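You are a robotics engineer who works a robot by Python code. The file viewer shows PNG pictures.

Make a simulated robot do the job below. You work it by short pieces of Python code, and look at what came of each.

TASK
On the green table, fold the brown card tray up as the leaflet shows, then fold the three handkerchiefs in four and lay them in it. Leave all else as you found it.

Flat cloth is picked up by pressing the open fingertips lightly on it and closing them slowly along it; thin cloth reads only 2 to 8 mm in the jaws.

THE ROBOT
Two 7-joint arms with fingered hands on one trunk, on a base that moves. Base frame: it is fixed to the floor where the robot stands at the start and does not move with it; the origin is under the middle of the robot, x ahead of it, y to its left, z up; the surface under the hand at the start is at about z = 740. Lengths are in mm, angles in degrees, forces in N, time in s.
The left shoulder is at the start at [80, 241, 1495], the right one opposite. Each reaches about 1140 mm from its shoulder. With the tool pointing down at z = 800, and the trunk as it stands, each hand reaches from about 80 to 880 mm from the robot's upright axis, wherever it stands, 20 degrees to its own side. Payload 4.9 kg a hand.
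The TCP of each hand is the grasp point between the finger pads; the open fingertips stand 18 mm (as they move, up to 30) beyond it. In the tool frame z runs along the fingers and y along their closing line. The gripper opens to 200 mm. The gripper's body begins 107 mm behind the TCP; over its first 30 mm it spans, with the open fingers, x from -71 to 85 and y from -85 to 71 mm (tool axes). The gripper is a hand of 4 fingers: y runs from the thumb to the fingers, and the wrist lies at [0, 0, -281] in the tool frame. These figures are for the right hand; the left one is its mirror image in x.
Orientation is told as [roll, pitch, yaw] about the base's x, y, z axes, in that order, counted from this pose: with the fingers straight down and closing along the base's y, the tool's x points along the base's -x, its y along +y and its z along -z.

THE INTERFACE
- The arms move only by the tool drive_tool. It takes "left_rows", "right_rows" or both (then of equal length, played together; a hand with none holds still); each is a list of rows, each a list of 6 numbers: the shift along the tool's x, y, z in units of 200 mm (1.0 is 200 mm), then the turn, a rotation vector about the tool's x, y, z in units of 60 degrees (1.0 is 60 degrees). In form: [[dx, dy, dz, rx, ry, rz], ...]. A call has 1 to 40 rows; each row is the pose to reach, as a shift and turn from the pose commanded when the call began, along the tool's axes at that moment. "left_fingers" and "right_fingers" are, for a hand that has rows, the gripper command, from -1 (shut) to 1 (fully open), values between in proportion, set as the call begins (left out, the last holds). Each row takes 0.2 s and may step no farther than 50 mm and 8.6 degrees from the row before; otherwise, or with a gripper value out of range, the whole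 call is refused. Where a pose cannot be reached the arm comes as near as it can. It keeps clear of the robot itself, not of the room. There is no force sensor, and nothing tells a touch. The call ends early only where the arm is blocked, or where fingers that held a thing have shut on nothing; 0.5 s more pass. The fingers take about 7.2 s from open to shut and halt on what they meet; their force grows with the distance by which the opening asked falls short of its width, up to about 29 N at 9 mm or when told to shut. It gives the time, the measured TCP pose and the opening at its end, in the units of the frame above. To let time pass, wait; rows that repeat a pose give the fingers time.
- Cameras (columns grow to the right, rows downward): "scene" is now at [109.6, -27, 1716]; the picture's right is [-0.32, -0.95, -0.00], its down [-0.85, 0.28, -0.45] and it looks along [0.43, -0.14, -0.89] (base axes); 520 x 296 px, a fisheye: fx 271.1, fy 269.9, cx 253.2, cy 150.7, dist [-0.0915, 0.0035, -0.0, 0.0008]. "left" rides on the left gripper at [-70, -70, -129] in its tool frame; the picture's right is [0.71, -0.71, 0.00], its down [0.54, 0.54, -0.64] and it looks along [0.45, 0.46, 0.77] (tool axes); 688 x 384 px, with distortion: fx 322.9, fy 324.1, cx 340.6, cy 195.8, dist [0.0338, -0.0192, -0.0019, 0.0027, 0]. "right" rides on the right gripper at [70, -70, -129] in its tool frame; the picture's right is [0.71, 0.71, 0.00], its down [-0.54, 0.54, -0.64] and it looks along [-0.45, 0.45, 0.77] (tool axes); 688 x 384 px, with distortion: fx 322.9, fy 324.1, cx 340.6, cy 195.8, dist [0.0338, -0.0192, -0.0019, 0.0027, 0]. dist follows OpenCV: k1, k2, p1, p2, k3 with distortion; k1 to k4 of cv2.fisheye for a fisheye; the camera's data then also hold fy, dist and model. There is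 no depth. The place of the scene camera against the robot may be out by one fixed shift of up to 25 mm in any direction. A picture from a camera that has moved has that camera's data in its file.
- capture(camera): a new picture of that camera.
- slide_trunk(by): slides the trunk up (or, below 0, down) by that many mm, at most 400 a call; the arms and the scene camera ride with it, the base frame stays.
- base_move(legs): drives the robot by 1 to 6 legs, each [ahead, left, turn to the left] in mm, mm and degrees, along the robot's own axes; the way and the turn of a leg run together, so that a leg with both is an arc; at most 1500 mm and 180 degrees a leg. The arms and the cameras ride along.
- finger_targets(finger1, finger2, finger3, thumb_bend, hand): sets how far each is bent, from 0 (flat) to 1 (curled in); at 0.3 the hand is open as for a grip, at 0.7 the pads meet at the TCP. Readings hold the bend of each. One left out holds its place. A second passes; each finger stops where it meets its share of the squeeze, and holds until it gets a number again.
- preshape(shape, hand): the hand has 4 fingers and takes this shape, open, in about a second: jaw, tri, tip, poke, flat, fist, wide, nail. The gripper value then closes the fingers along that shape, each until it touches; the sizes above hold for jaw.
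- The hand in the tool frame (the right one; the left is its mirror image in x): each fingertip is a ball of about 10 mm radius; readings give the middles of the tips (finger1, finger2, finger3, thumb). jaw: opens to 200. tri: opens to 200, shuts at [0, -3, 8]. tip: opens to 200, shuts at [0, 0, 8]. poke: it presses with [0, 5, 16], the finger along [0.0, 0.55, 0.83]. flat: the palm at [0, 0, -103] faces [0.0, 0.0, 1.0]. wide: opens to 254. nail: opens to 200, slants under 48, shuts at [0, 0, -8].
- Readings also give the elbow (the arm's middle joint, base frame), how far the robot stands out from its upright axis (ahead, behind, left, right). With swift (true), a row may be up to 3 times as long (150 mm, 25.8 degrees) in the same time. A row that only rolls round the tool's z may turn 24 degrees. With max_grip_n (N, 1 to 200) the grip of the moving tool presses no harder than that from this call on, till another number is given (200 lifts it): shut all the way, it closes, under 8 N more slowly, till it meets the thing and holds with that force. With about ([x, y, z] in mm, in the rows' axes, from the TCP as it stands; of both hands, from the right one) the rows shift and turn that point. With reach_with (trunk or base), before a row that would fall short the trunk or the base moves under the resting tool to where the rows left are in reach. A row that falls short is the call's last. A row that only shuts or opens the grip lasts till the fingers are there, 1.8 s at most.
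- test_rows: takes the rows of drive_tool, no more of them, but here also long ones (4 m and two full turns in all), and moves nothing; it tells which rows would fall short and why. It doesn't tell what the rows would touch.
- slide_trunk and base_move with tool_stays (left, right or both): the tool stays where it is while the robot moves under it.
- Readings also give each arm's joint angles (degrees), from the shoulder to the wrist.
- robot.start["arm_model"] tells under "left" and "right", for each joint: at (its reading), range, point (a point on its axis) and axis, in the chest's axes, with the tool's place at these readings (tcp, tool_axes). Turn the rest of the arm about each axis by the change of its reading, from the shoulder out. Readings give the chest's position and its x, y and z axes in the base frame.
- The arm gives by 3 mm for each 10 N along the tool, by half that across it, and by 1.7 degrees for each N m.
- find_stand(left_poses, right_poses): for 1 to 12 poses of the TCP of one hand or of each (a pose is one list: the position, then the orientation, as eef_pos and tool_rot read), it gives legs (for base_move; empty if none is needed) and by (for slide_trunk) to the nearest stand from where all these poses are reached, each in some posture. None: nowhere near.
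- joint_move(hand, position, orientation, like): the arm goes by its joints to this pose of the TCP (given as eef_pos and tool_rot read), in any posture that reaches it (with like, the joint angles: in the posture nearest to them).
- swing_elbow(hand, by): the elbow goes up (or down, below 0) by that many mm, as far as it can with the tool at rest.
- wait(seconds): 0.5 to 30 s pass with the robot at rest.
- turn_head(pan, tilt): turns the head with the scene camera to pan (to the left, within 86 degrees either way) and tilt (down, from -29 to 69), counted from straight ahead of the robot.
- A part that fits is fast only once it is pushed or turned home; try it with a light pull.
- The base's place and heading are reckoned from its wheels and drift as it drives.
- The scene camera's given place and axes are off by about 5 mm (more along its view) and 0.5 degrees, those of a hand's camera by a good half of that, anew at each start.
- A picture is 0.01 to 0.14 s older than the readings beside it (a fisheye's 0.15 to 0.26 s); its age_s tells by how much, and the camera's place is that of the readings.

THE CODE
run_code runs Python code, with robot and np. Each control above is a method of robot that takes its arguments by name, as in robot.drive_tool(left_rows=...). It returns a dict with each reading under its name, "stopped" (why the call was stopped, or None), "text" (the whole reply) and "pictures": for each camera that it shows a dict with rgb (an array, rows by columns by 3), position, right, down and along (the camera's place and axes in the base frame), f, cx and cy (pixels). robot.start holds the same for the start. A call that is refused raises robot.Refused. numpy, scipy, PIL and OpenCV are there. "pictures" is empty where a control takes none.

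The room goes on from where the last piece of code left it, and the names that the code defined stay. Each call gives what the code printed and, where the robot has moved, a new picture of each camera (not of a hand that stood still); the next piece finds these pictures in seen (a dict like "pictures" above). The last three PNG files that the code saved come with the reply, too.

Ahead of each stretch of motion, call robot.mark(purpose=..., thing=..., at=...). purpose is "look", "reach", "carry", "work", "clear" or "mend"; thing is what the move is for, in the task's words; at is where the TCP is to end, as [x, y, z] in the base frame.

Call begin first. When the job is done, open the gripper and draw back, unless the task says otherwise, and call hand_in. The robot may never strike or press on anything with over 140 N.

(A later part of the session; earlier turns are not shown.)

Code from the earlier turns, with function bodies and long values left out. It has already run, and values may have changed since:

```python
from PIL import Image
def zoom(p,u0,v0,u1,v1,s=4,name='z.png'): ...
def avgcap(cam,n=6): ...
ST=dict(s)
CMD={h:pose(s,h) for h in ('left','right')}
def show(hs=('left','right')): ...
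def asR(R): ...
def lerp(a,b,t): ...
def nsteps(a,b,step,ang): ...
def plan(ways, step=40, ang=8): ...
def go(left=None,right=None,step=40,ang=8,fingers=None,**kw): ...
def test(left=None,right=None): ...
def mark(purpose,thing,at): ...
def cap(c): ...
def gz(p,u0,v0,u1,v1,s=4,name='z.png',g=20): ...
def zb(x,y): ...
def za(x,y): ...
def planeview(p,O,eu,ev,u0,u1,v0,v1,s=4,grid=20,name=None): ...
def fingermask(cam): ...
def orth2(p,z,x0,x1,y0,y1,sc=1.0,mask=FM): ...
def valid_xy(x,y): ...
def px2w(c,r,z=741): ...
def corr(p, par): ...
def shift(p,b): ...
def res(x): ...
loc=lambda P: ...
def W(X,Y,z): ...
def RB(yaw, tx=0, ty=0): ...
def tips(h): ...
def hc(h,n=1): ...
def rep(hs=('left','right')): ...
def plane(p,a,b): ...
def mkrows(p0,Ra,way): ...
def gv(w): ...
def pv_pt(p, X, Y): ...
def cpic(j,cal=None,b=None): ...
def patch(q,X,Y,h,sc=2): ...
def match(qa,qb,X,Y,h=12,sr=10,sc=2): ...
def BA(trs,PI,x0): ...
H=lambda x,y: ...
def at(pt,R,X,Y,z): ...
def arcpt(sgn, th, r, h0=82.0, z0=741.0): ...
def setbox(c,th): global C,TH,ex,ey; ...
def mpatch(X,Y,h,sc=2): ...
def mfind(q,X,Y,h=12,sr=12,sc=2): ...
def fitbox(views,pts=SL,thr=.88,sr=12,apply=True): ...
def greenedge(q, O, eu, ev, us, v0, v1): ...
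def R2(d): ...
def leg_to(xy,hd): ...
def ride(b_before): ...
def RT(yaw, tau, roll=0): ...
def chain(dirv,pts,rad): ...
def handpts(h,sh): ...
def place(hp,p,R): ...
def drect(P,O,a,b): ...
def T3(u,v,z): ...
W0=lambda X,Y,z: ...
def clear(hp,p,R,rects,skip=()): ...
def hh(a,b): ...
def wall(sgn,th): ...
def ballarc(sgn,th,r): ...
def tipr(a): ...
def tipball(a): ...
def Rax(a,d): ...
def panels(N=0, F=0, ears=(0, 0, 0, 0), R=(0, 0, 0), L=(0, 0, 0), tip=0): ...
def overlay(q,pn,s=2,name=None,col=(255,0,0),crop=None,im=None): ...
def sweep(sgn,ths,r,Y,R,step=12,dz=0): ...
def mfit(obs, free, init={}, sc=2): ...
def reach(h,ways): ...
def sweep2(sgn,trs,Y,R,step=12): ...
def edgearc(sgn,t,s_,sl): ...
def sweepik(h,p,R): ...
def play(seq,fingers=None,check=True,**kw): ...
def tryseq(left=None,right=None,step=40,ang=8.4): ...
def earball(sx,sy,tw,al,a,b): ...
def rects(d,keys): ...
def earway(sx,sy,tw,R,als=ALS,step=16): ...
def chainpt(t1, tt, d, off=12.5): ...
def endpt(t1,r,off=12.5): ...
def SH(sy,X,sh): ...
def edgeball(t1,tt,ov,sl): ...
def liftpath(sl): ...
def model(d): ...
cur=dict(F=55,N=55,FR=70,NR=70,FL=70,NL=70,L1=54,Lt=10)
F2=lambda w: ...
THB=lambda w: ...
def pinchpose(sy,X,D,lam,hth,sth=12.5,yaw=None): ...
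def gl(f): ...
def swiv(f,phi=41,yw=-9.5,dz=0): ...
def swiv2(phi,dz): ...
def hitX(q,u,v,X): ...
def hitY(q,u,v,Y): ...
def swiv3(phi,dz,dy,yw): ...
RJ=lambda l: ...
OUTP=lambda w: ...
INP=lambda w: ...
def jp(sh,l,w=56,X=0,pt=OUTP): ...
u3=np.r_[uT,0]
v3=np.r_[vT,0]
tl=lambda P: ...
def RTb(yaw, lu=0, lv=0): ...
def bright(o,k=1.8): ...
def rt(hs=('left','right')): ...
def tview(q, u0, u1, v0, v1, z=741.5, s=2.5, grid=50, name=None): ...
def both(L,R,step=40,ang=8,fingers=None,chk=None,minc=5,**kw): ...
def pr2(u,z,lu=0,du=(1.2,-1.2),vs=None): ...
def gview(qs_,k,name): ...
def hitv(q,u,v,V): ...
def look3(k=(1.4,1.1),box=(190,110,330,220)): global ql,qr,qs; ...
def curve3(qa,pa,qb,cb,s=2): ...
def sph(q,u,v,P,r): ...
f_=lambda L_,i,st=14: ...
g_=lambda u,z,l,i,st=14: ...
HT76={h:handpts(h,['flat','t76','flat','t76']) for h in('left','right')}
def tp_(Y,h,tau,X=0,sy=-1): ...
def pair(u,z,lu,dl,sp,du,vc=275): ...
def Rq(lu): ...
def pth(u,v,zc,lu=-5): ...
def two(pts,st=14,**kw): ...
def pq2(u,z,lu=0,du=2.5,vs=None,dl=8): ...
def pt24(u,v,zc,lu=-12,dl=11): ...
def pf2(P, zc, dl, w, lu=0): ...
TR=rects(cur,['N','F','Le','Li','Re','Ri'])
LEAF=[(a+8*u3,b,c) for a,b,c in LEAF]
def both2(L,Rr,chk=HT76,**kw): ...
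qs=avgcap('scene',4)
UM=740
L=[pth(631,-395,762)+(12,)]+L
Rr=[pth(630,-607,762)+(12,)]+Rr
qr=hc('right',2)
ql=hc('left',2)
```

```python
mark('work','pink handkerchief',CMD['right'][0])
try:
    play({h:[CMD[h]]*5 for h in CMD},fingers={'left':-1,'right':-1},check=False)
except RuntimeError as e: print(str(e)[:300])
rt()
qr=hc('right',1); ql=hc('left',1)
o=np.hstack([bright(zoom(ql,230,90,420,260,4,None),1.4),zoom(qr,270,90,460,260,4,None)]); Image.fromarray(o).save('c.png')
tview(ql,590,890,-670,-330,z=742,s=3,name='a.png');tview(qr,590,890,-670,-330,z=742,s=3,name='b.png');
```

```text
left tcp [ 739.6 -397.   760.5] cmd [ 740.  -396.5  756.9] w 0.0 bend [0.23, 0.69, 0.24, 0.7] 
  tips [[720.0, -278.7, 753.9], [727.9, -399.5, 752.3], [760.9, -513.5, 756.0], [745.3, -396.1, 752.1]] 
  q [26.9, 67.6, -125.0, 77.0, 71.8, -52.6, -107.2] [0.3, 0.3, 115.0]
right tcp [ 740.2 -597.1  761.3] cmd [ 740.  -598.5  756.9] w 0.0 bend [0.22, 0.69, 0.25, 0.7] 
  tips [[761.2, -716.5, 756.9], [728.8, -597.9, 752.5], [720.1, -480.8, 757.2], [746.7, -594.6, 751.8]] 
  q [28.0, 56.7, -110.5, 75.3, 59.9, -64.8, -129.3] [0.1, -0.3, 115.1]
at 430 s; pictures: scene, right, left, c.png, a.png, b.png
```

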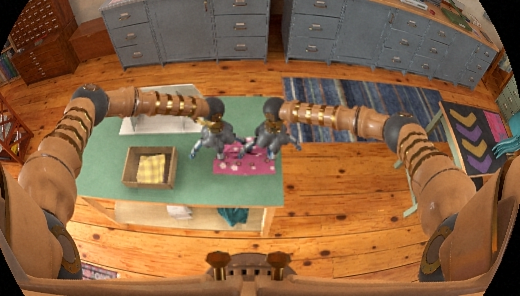

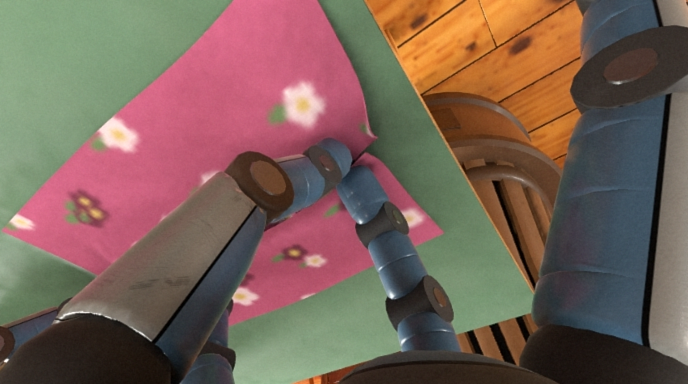

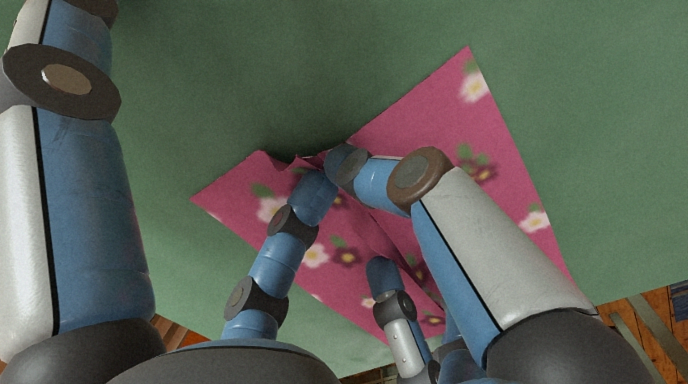

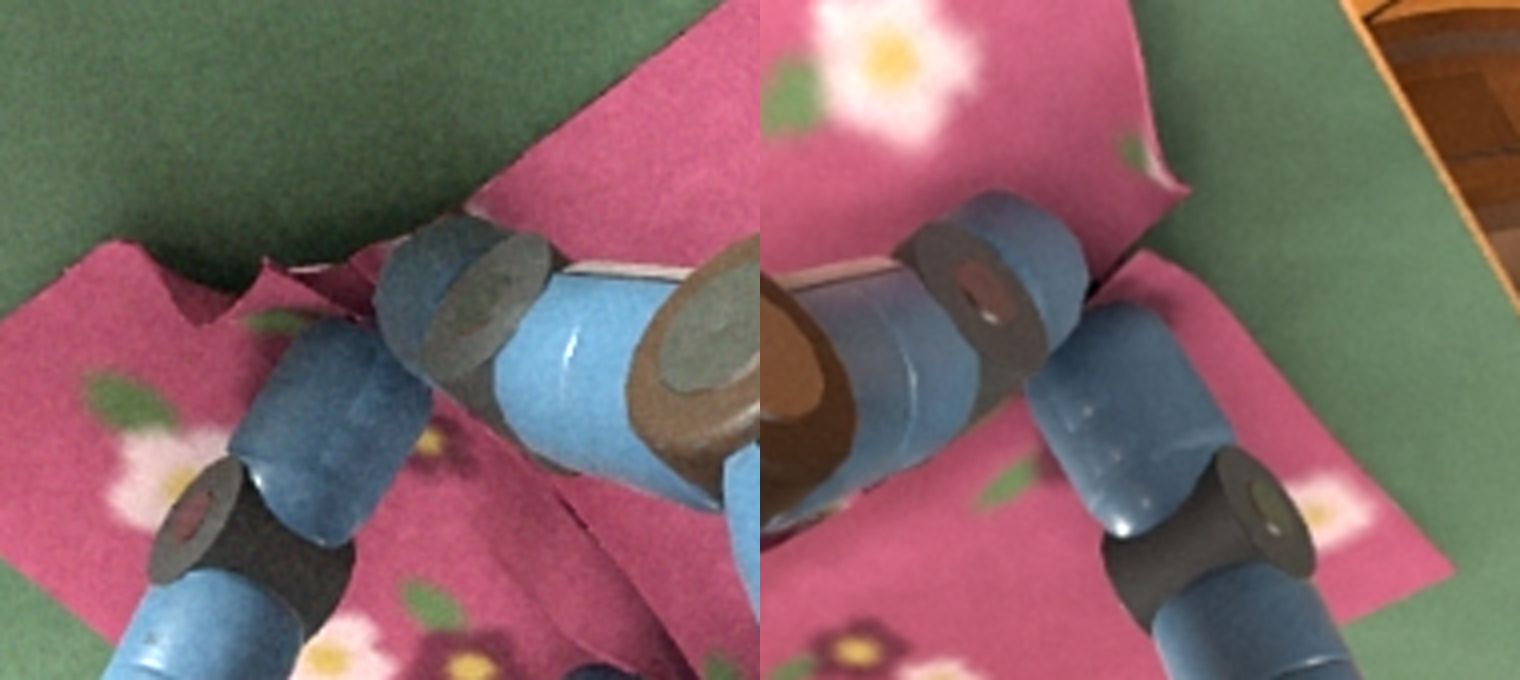

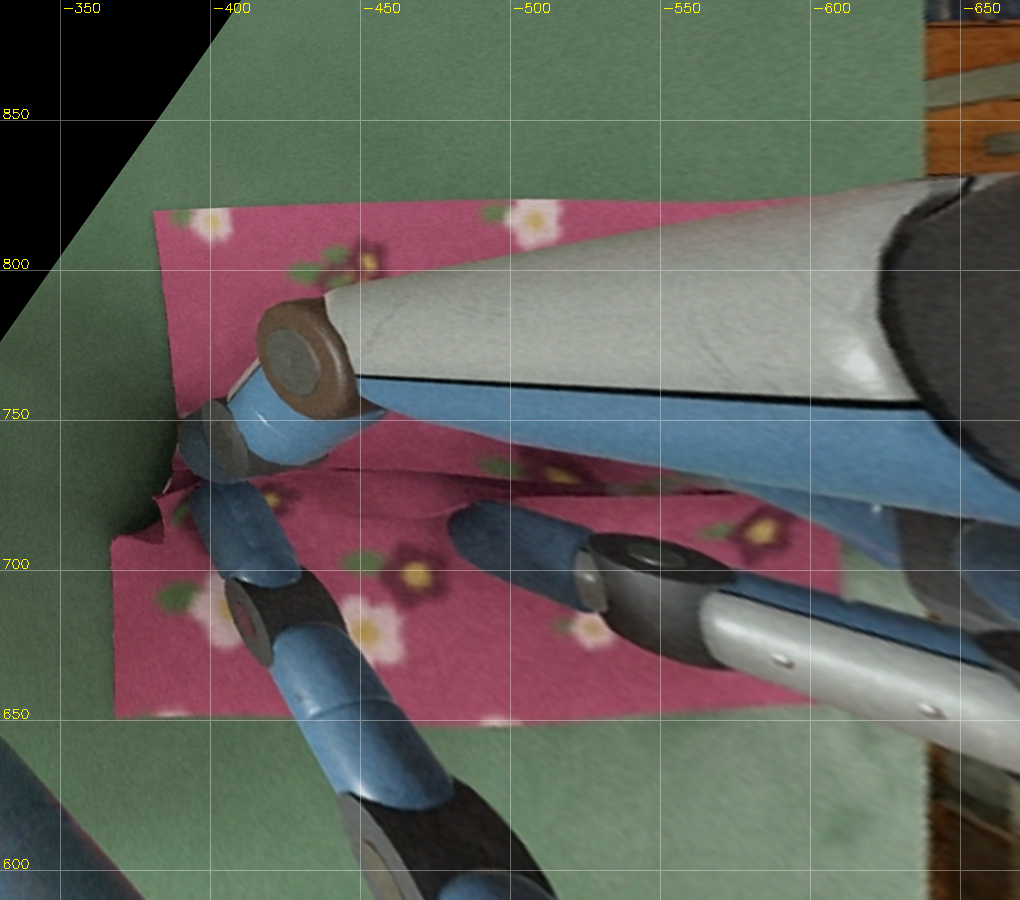

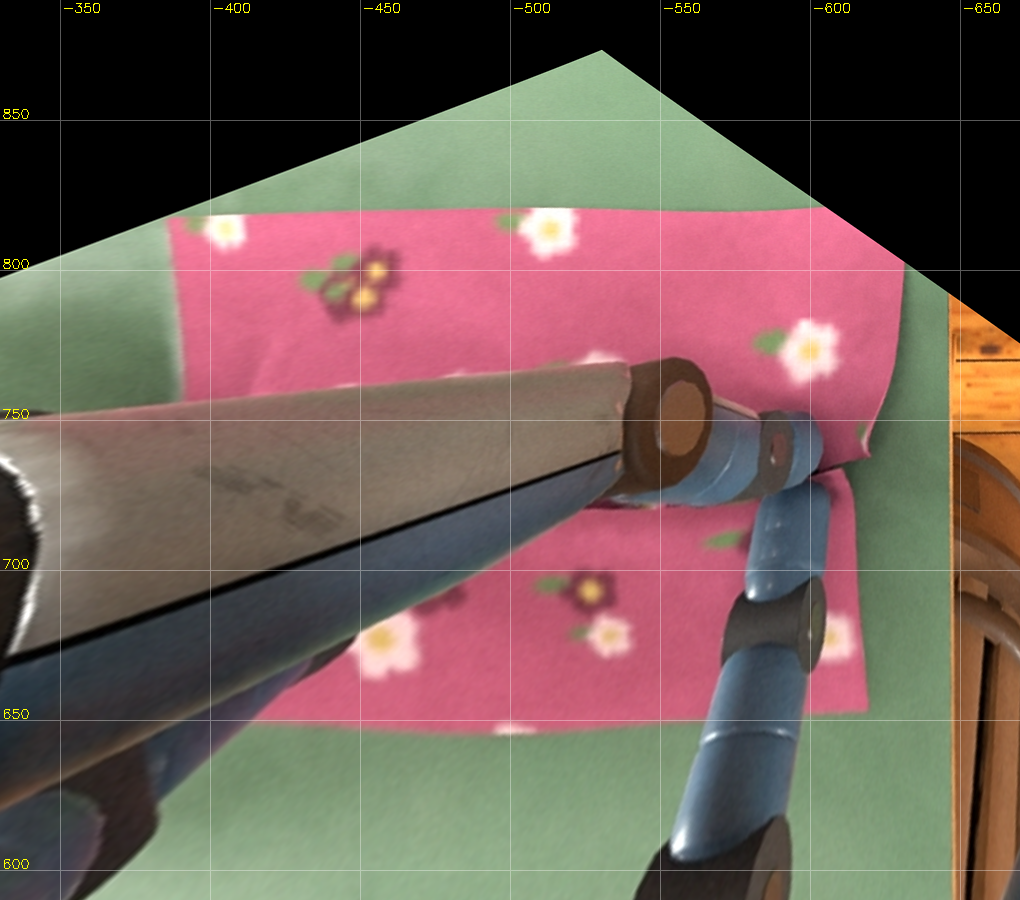

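```python
qr=hc('right',6); ql=hc('left',6); qs=avgcap('scene',8)
Image.fromarray(bright(zoom(ql,230,120,470,350,5,None),1.7)).save('a.png'); Image.fromarray(bright(zoom(qr,200,100,440,300,5,None),1.2)).save('b.png'); zoom(qs,200,120,300,190,12,'c.png');
```

```text
at 430 s; pictures: a.png, b.png, c.png
```

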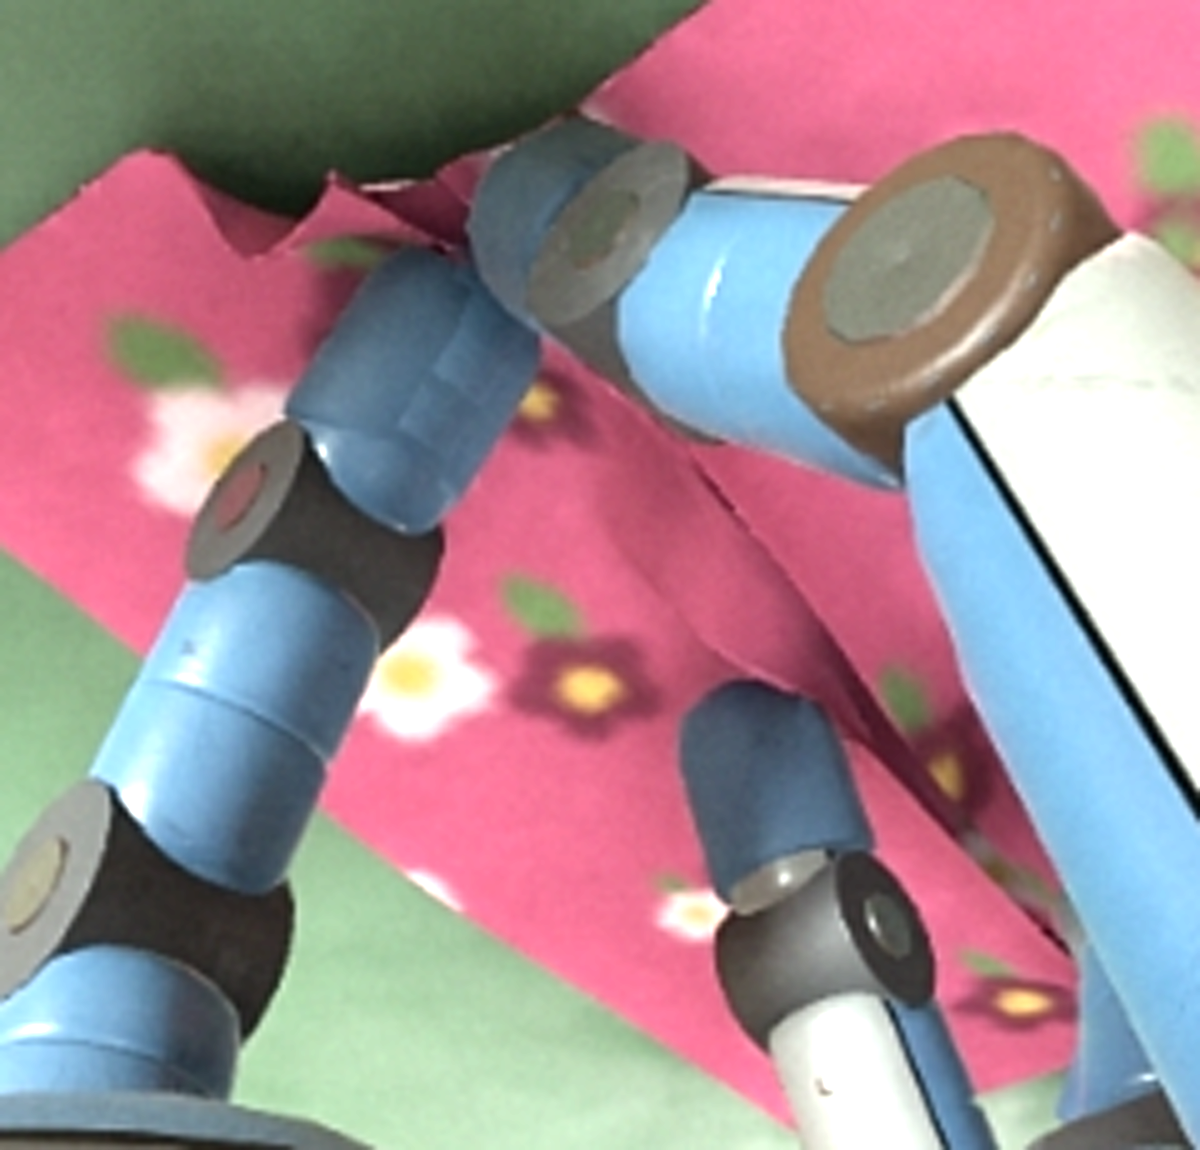

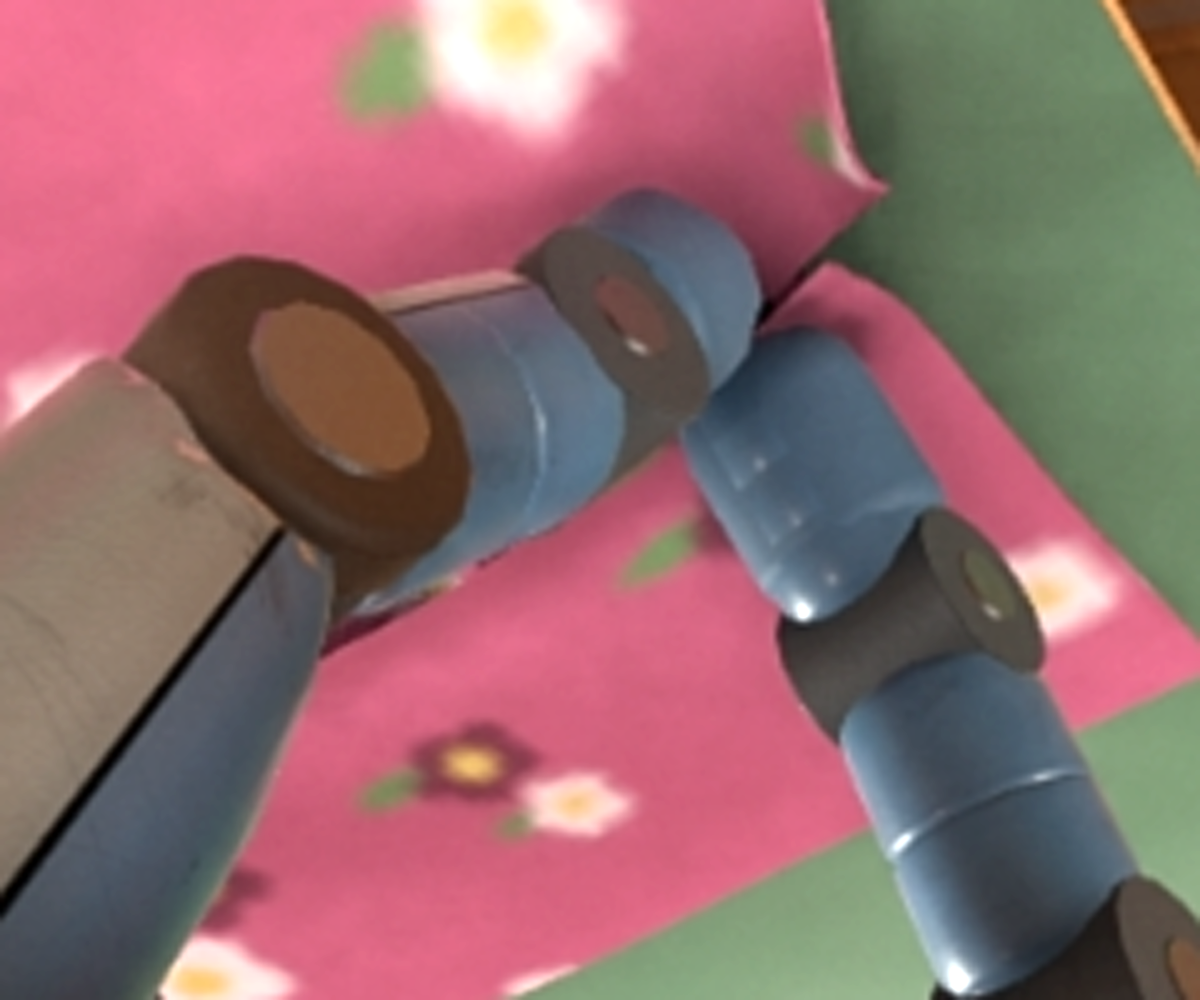

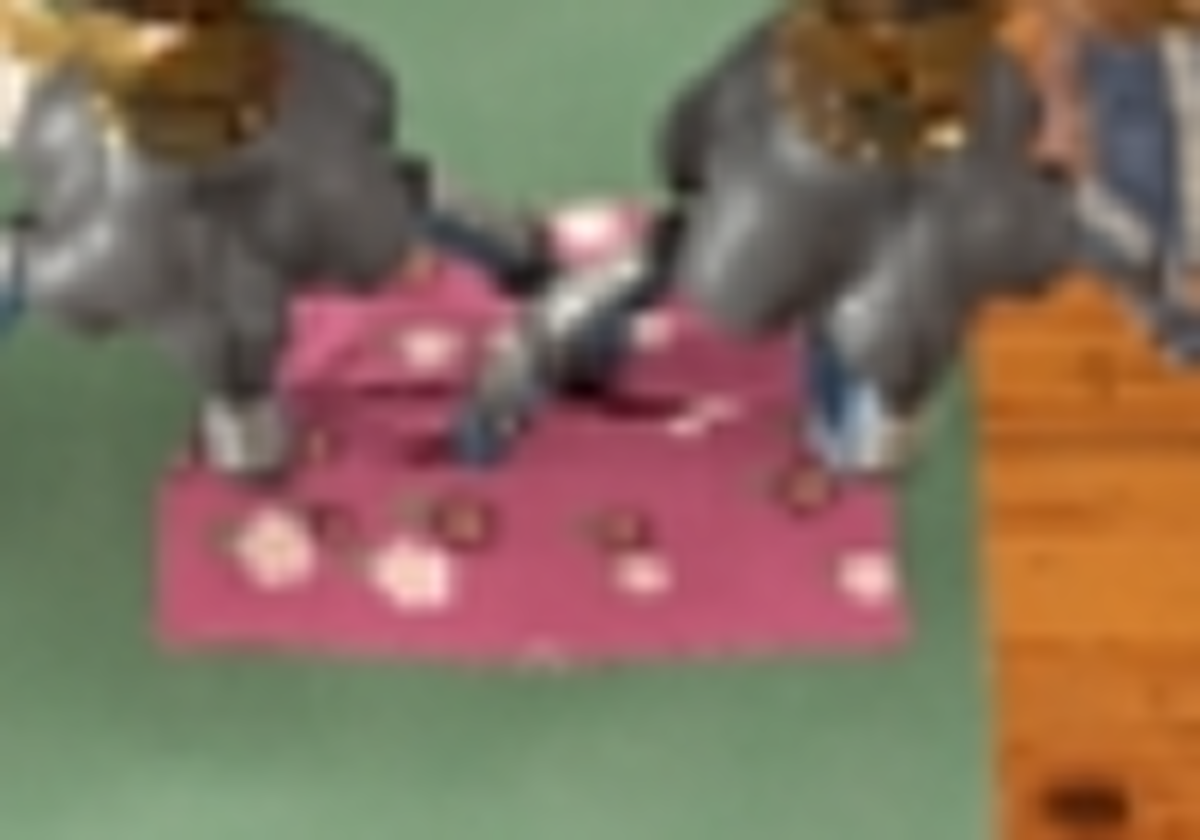

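```python
L,Rr=two([(UM,757.6,0,5)]*12,dl=10,du=0)
mark('mend','pink handkerchief',Rr[-1][0])
try: play(plan({'left':L,'right':Rr}),fingers={'left':gv(78),'right':gv(78)},check=False)
except RuntimeError as e: print(str(e)[:300])
rt(); print(ST['time'])
qr=hc('right',2); ql=hc('left',2)
tview(ql,590,890,-670,-330,z=742,s=3,name='a.png');tview(qr,590,890,-670,-330,z=742,s=3,name='b.png');
```

```text
left tcp [ 740.2 -395.8  759.4] cmd [ 740.  -396.5  757.6] w 77.0 bend [0.0, 0.54, 0.0, 0.55] 
  tips [[714.2, -252.2, 772.4], [692.2, -404.3, 750.9], [765.4, -537.7, 770.2], [788.9, -387.4, 751.3]] 
  q [27.0, 67.7, -125.2, 77.1, 71.5, -52.5, -106.8] [0.1, 0.2, 115.1]
right tcp [ 740.5 -597.2  759.7] cmd [ 740.  -598.5  757.6] w 77.4 bend [0.0, 0.54, 0.0, 0.55] 
  tips [[766.0, -740.8, 772.5], [691.7, -605.4, 752.2], [715.7, -453.8, 773.2], [787.6, -588.7, 751.8]] 
  q [28.0, 56.7, -110.5, 75.3, 59.6, -64.7, -129.1] [0.0, -0.2, 115.0]
433.6
at 434 s; pictures: scene, right, left, a.png, b.png
```

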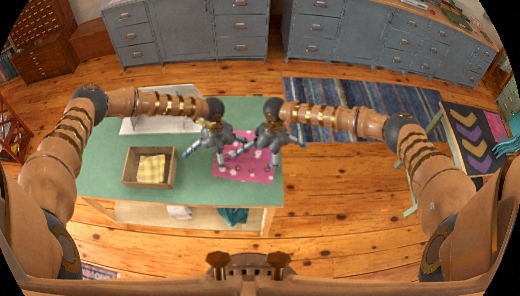

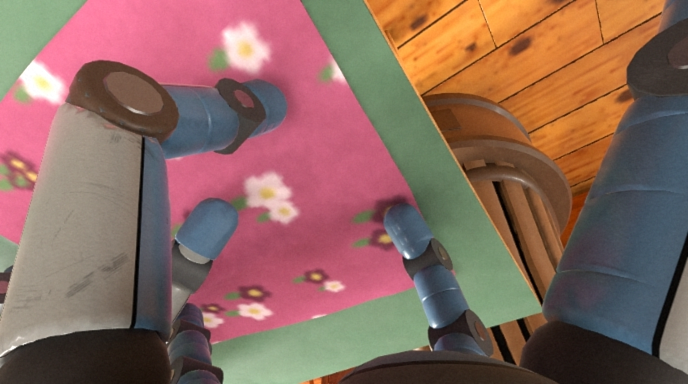

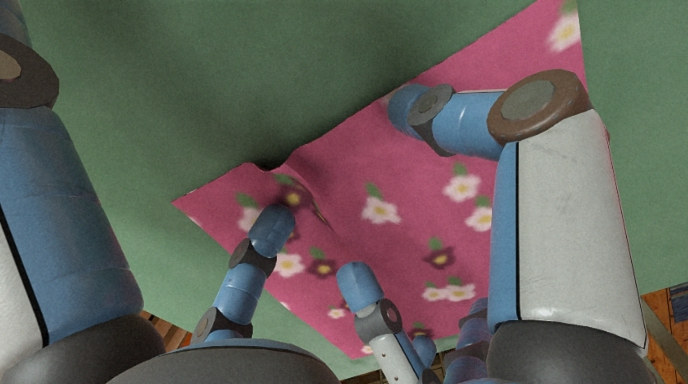

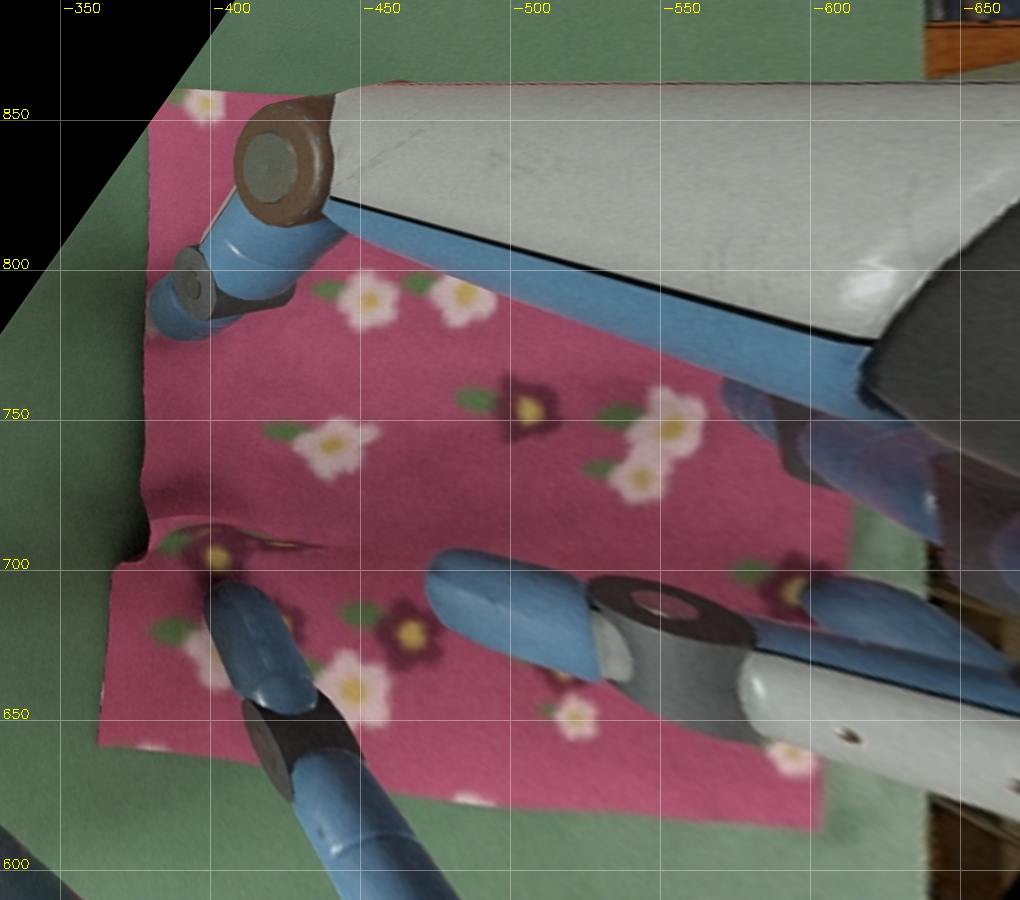

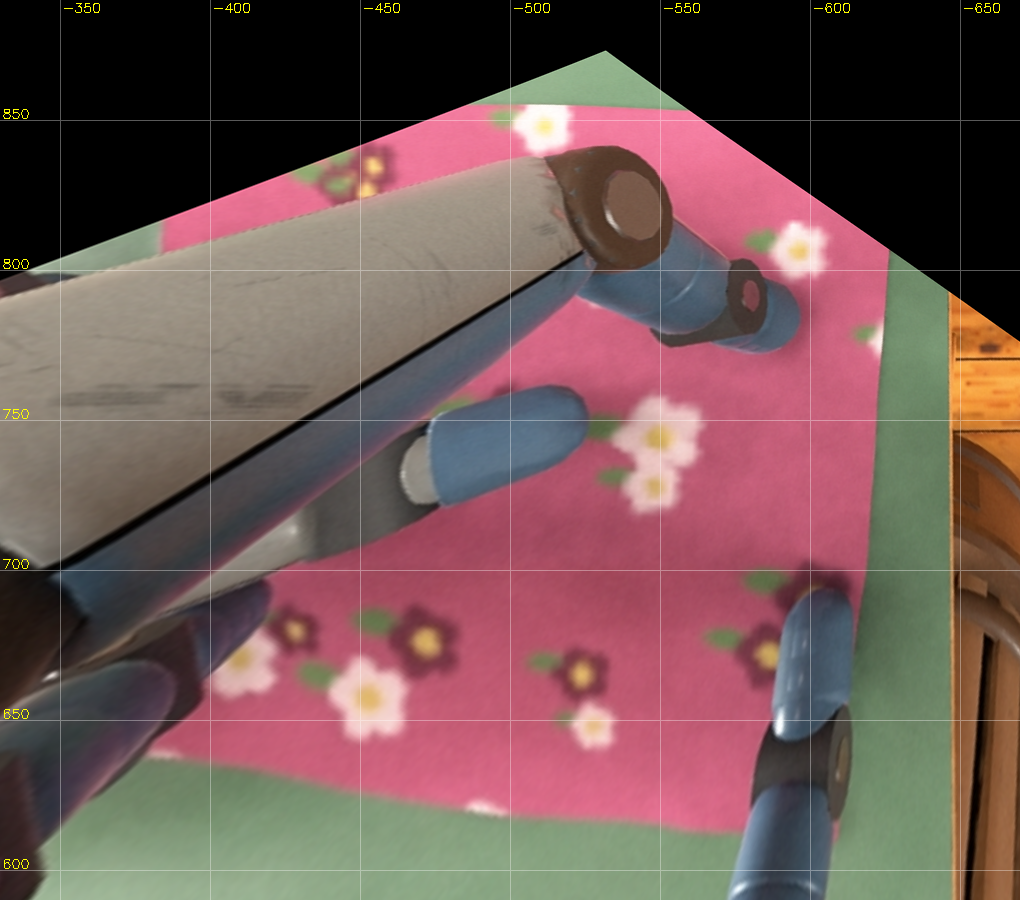

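```python
p,R=CMD['left']
rows=[(p+t*(-12*u3-3*v3)+[0,0,-0.4],R) for t in (.2,.45,.7,.9,1,1)]
print([float(hh(place(HT76['left'],*a),place(HT76['right'],*CMD['right']))[0]) for a in rows])
```

```text
[6.4, 3.5, 0.5, -1.8, -2.9, -2.9]
at 434 s; pictures: none, as the robot has not moved
```

```python
p,R=CMD['left']
try: play({'left':[(p+[0,0,-0.5],R)]*5},fingers={'left':gv(106)},check=False)
except RuntimeError as e: print(str(e)[:300])
rt(('left',)); print(ST['time'])
qr=hc('right',3); ql=hc('left',3); qs=avgcap('scene',4)
tview(ql,590,890,-670,-330,z=742,s=3,grid=25,name='a.png');tview(qr,590,890,-670,-330,z=742,s=3,grid=25,name='b.png');tview(qs,600,930,-670,-330,z=742,s=3,grid=25,name='c.png');
```

```text
left tcp [ 740.3 -395.5  758.9] cmd [ 740.  -396.5  757.1] w 106.9 bend [0.0, 0.49, 0.0, 0.49] 
  tips [[714.6, -251.8, 771.6], [679.0, -406.4, 752.3], [765.0, -537.3, 771.6], [802.8, -384.5, 750.4]] 
  q [27.0, 67.6, -125.1, 76.9, 71.7, -52.6, -107.2] [0.3, 0.3, 115.0]
435.9
at 436 s; pictures: scene, left, a.png, b.png, c.png
```

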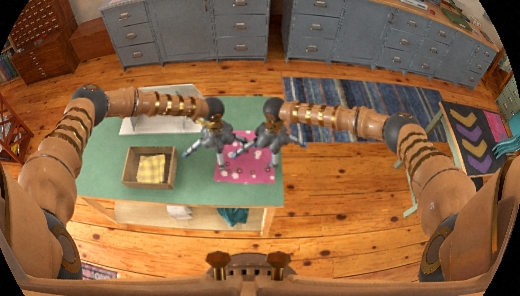

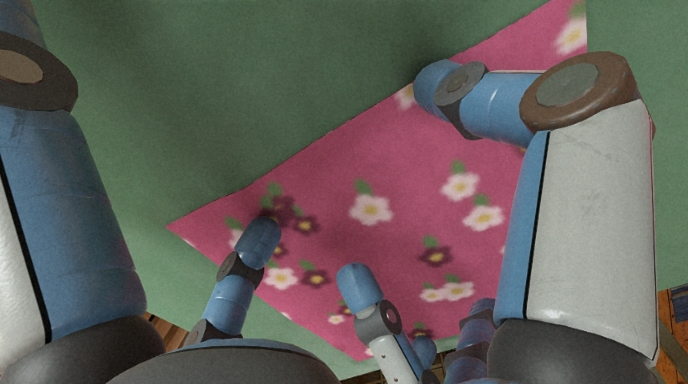

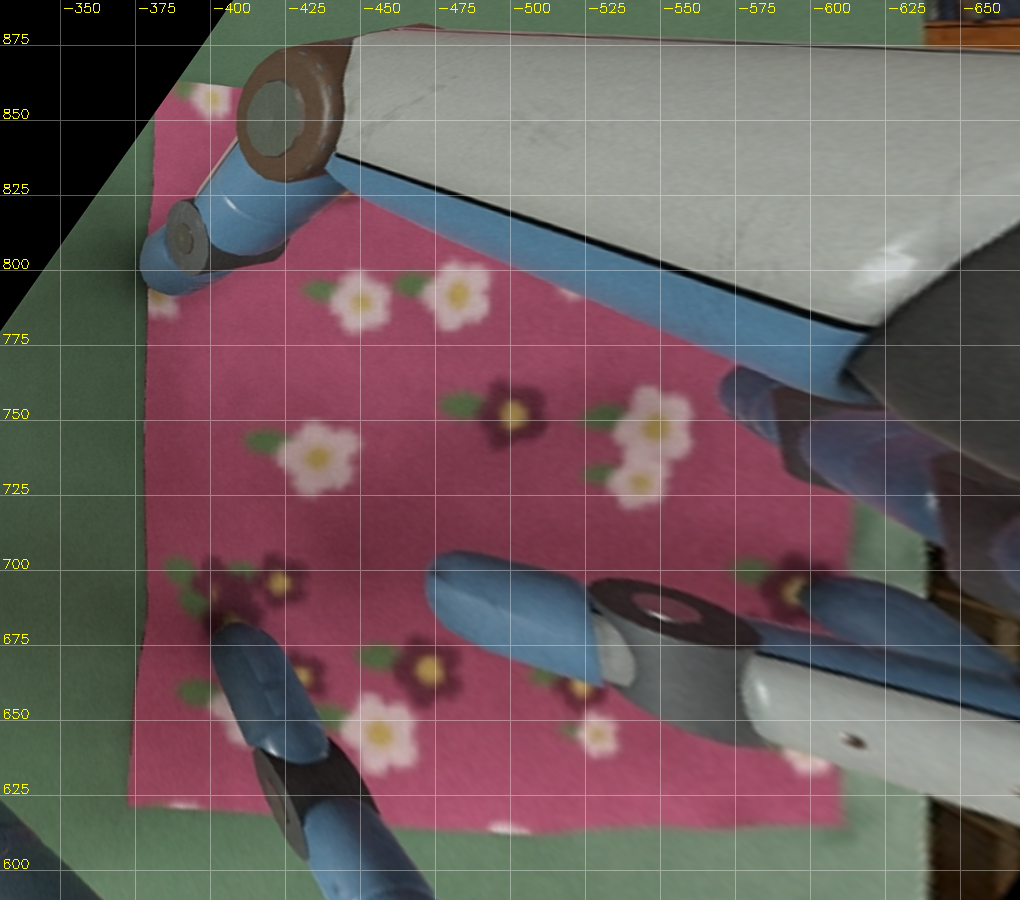

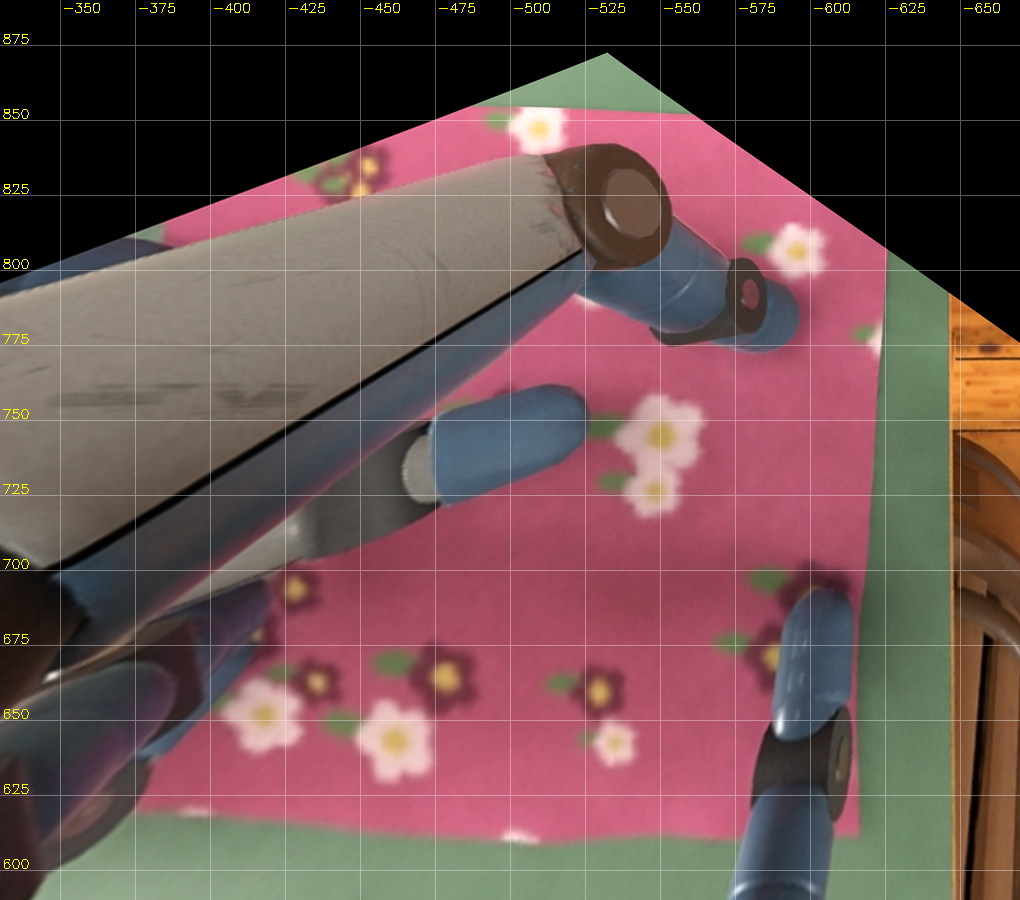

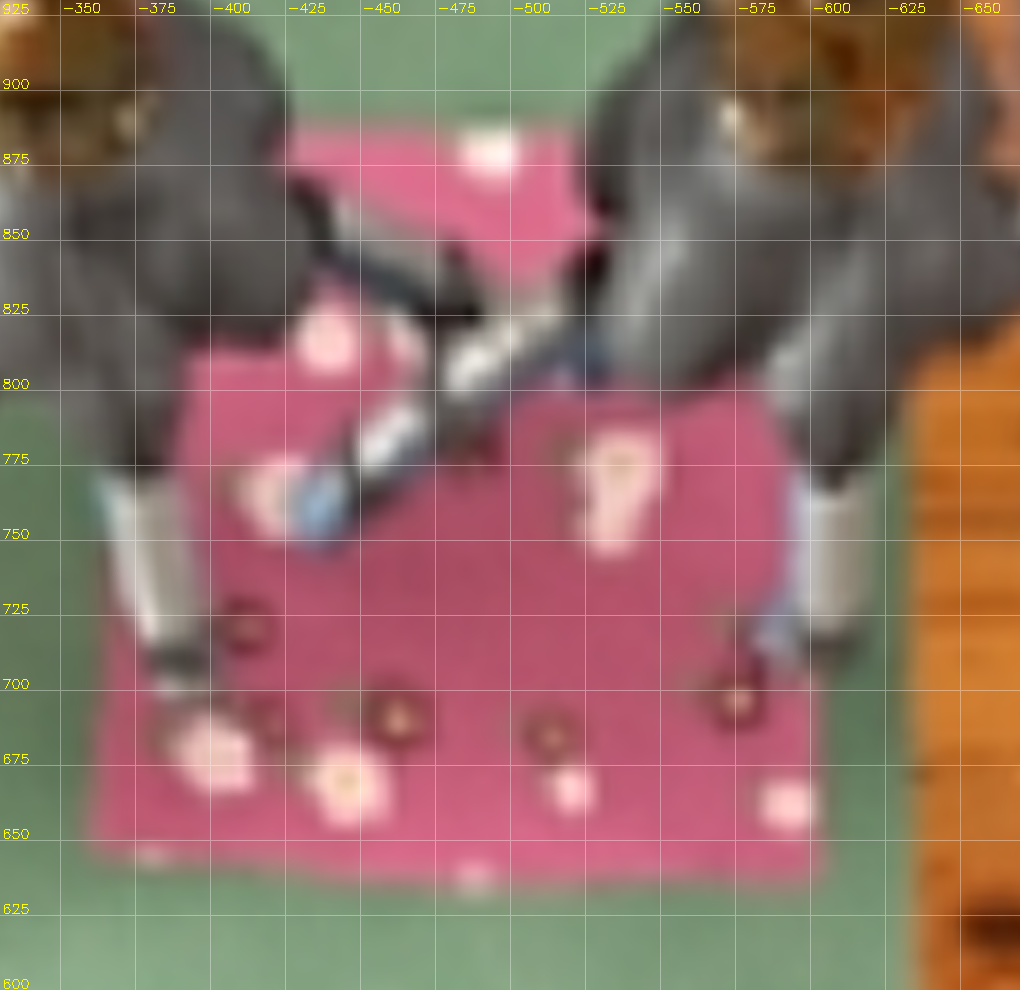

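```python
VS=(-399.5,-597.5); UM=735.8
kw=dict(dl=9,du=2.2)
mark('mend','pink handkerchief',pq2(UM,757.3,0,**kw)[1][0])
up={h:[(CMD[h][0]+[0,0,11],CMD[h][1],6)] for h in CMD}
both2(up['left'],up['right'])
L,Rr=two([(UM,770,0,2)]+[(UM,770,0,5)]*3,**kw)
both2(L,Rr,fingers={'left':gv(38),'right':gv(38)})
print(ST['time'],ST['left_width'],ST['right_width'])
if max(ST['left_width'],ST['right_width'])>42:
    play({h:[CMD[h]]*2 for h in CMD},check=False); print(ST['time'],ST['left_width'],ST['right_width'])
rt()
```

```text
tray gap 25.7
rows 2 hand gap 8.8 leaflet gap [np.float64(89.1), np.float64(262.1)]
tray gap 26.4
rows 7 hand gap 8.6 leaflet gap [np.float64(88.4), np.float64(263.4)]
439.4 37.3 37.6
left tcp [ 737.6 -400.7  771.2] cmd [ 738.  -399.5  770. ] w 37.3 bend [0.0, 0.62, 0.0, 0.63] 
  tips [[715.0, -259.1, 781.0], [708.6, -406.0, 762.7], [760.1, -542.4, 783.3], [766.7, -396.4, 763.4]] 
  q [27.3, 68.6, -124.8, 79.3, 71.3, -53.5, -106.6] [0.2, 0.2, 114.0]
right tcp [ 733.4 -597.8  771.4] cmd [ 733.6 -597.5  770. ] w 37.6 bend [0.0, 0.67, 0.0, 0.62] 
  tips [[754.8, -737.7, 781.7], [711.9, -601.2, 766.8], [711.0, -458.2, 780.7], [757.3, -593.7, 766.0]] 
  q [29.4, 57.2, -110.7, 78.4, 59.1, -66.2, -126.8] [0.2, -0.2, 114.0]
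at 439 s; pictures: scene, right, left
```

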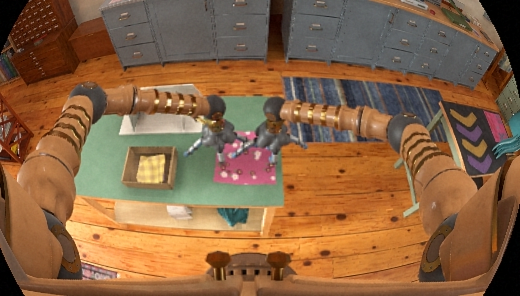

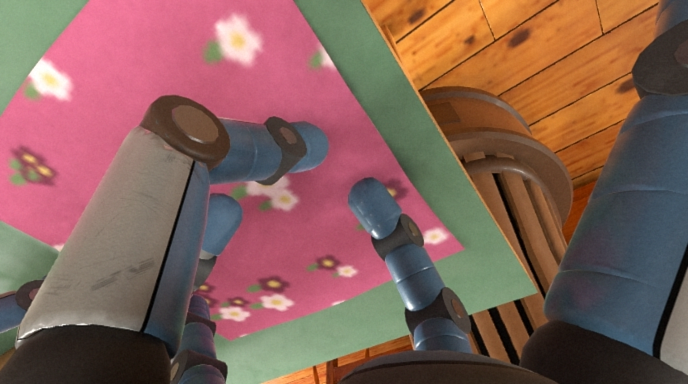

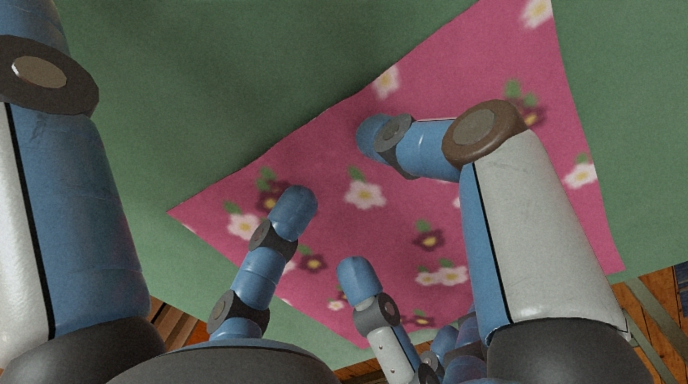

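```python
qr=hc('right',3); ql=hc('left',3)
tview(ql,590,890,-670,-330,z=742,s=3,grid=25,name='a.png');tview(qr,590,890,-670,-330,z=742,s=3,grid=25,name='b.png')
o=np.hstack([bright(zoom(ql,230,90,420,260,4,None),1.4),zoom(qr,270,90,460,260,4,None)]); Image.fromarray(o).save('c.png')
print(ST['right_fingertips'],ST['left_fingertips'])
```

```text
[[141.5, 0.7, -10.8], [0.0, 21.7, 4.7], [-141.4, 0.4, -8.8], [-0.3, -24.3, 5.3]] [[-143.4, 0.3, -10.3], [0.7, 29.4, 8.6], [143.5, -0.1, -11.6], [0.2, -29.5, 7.7]]
at 439 s; pictures: a.png, b.png, c.png
```

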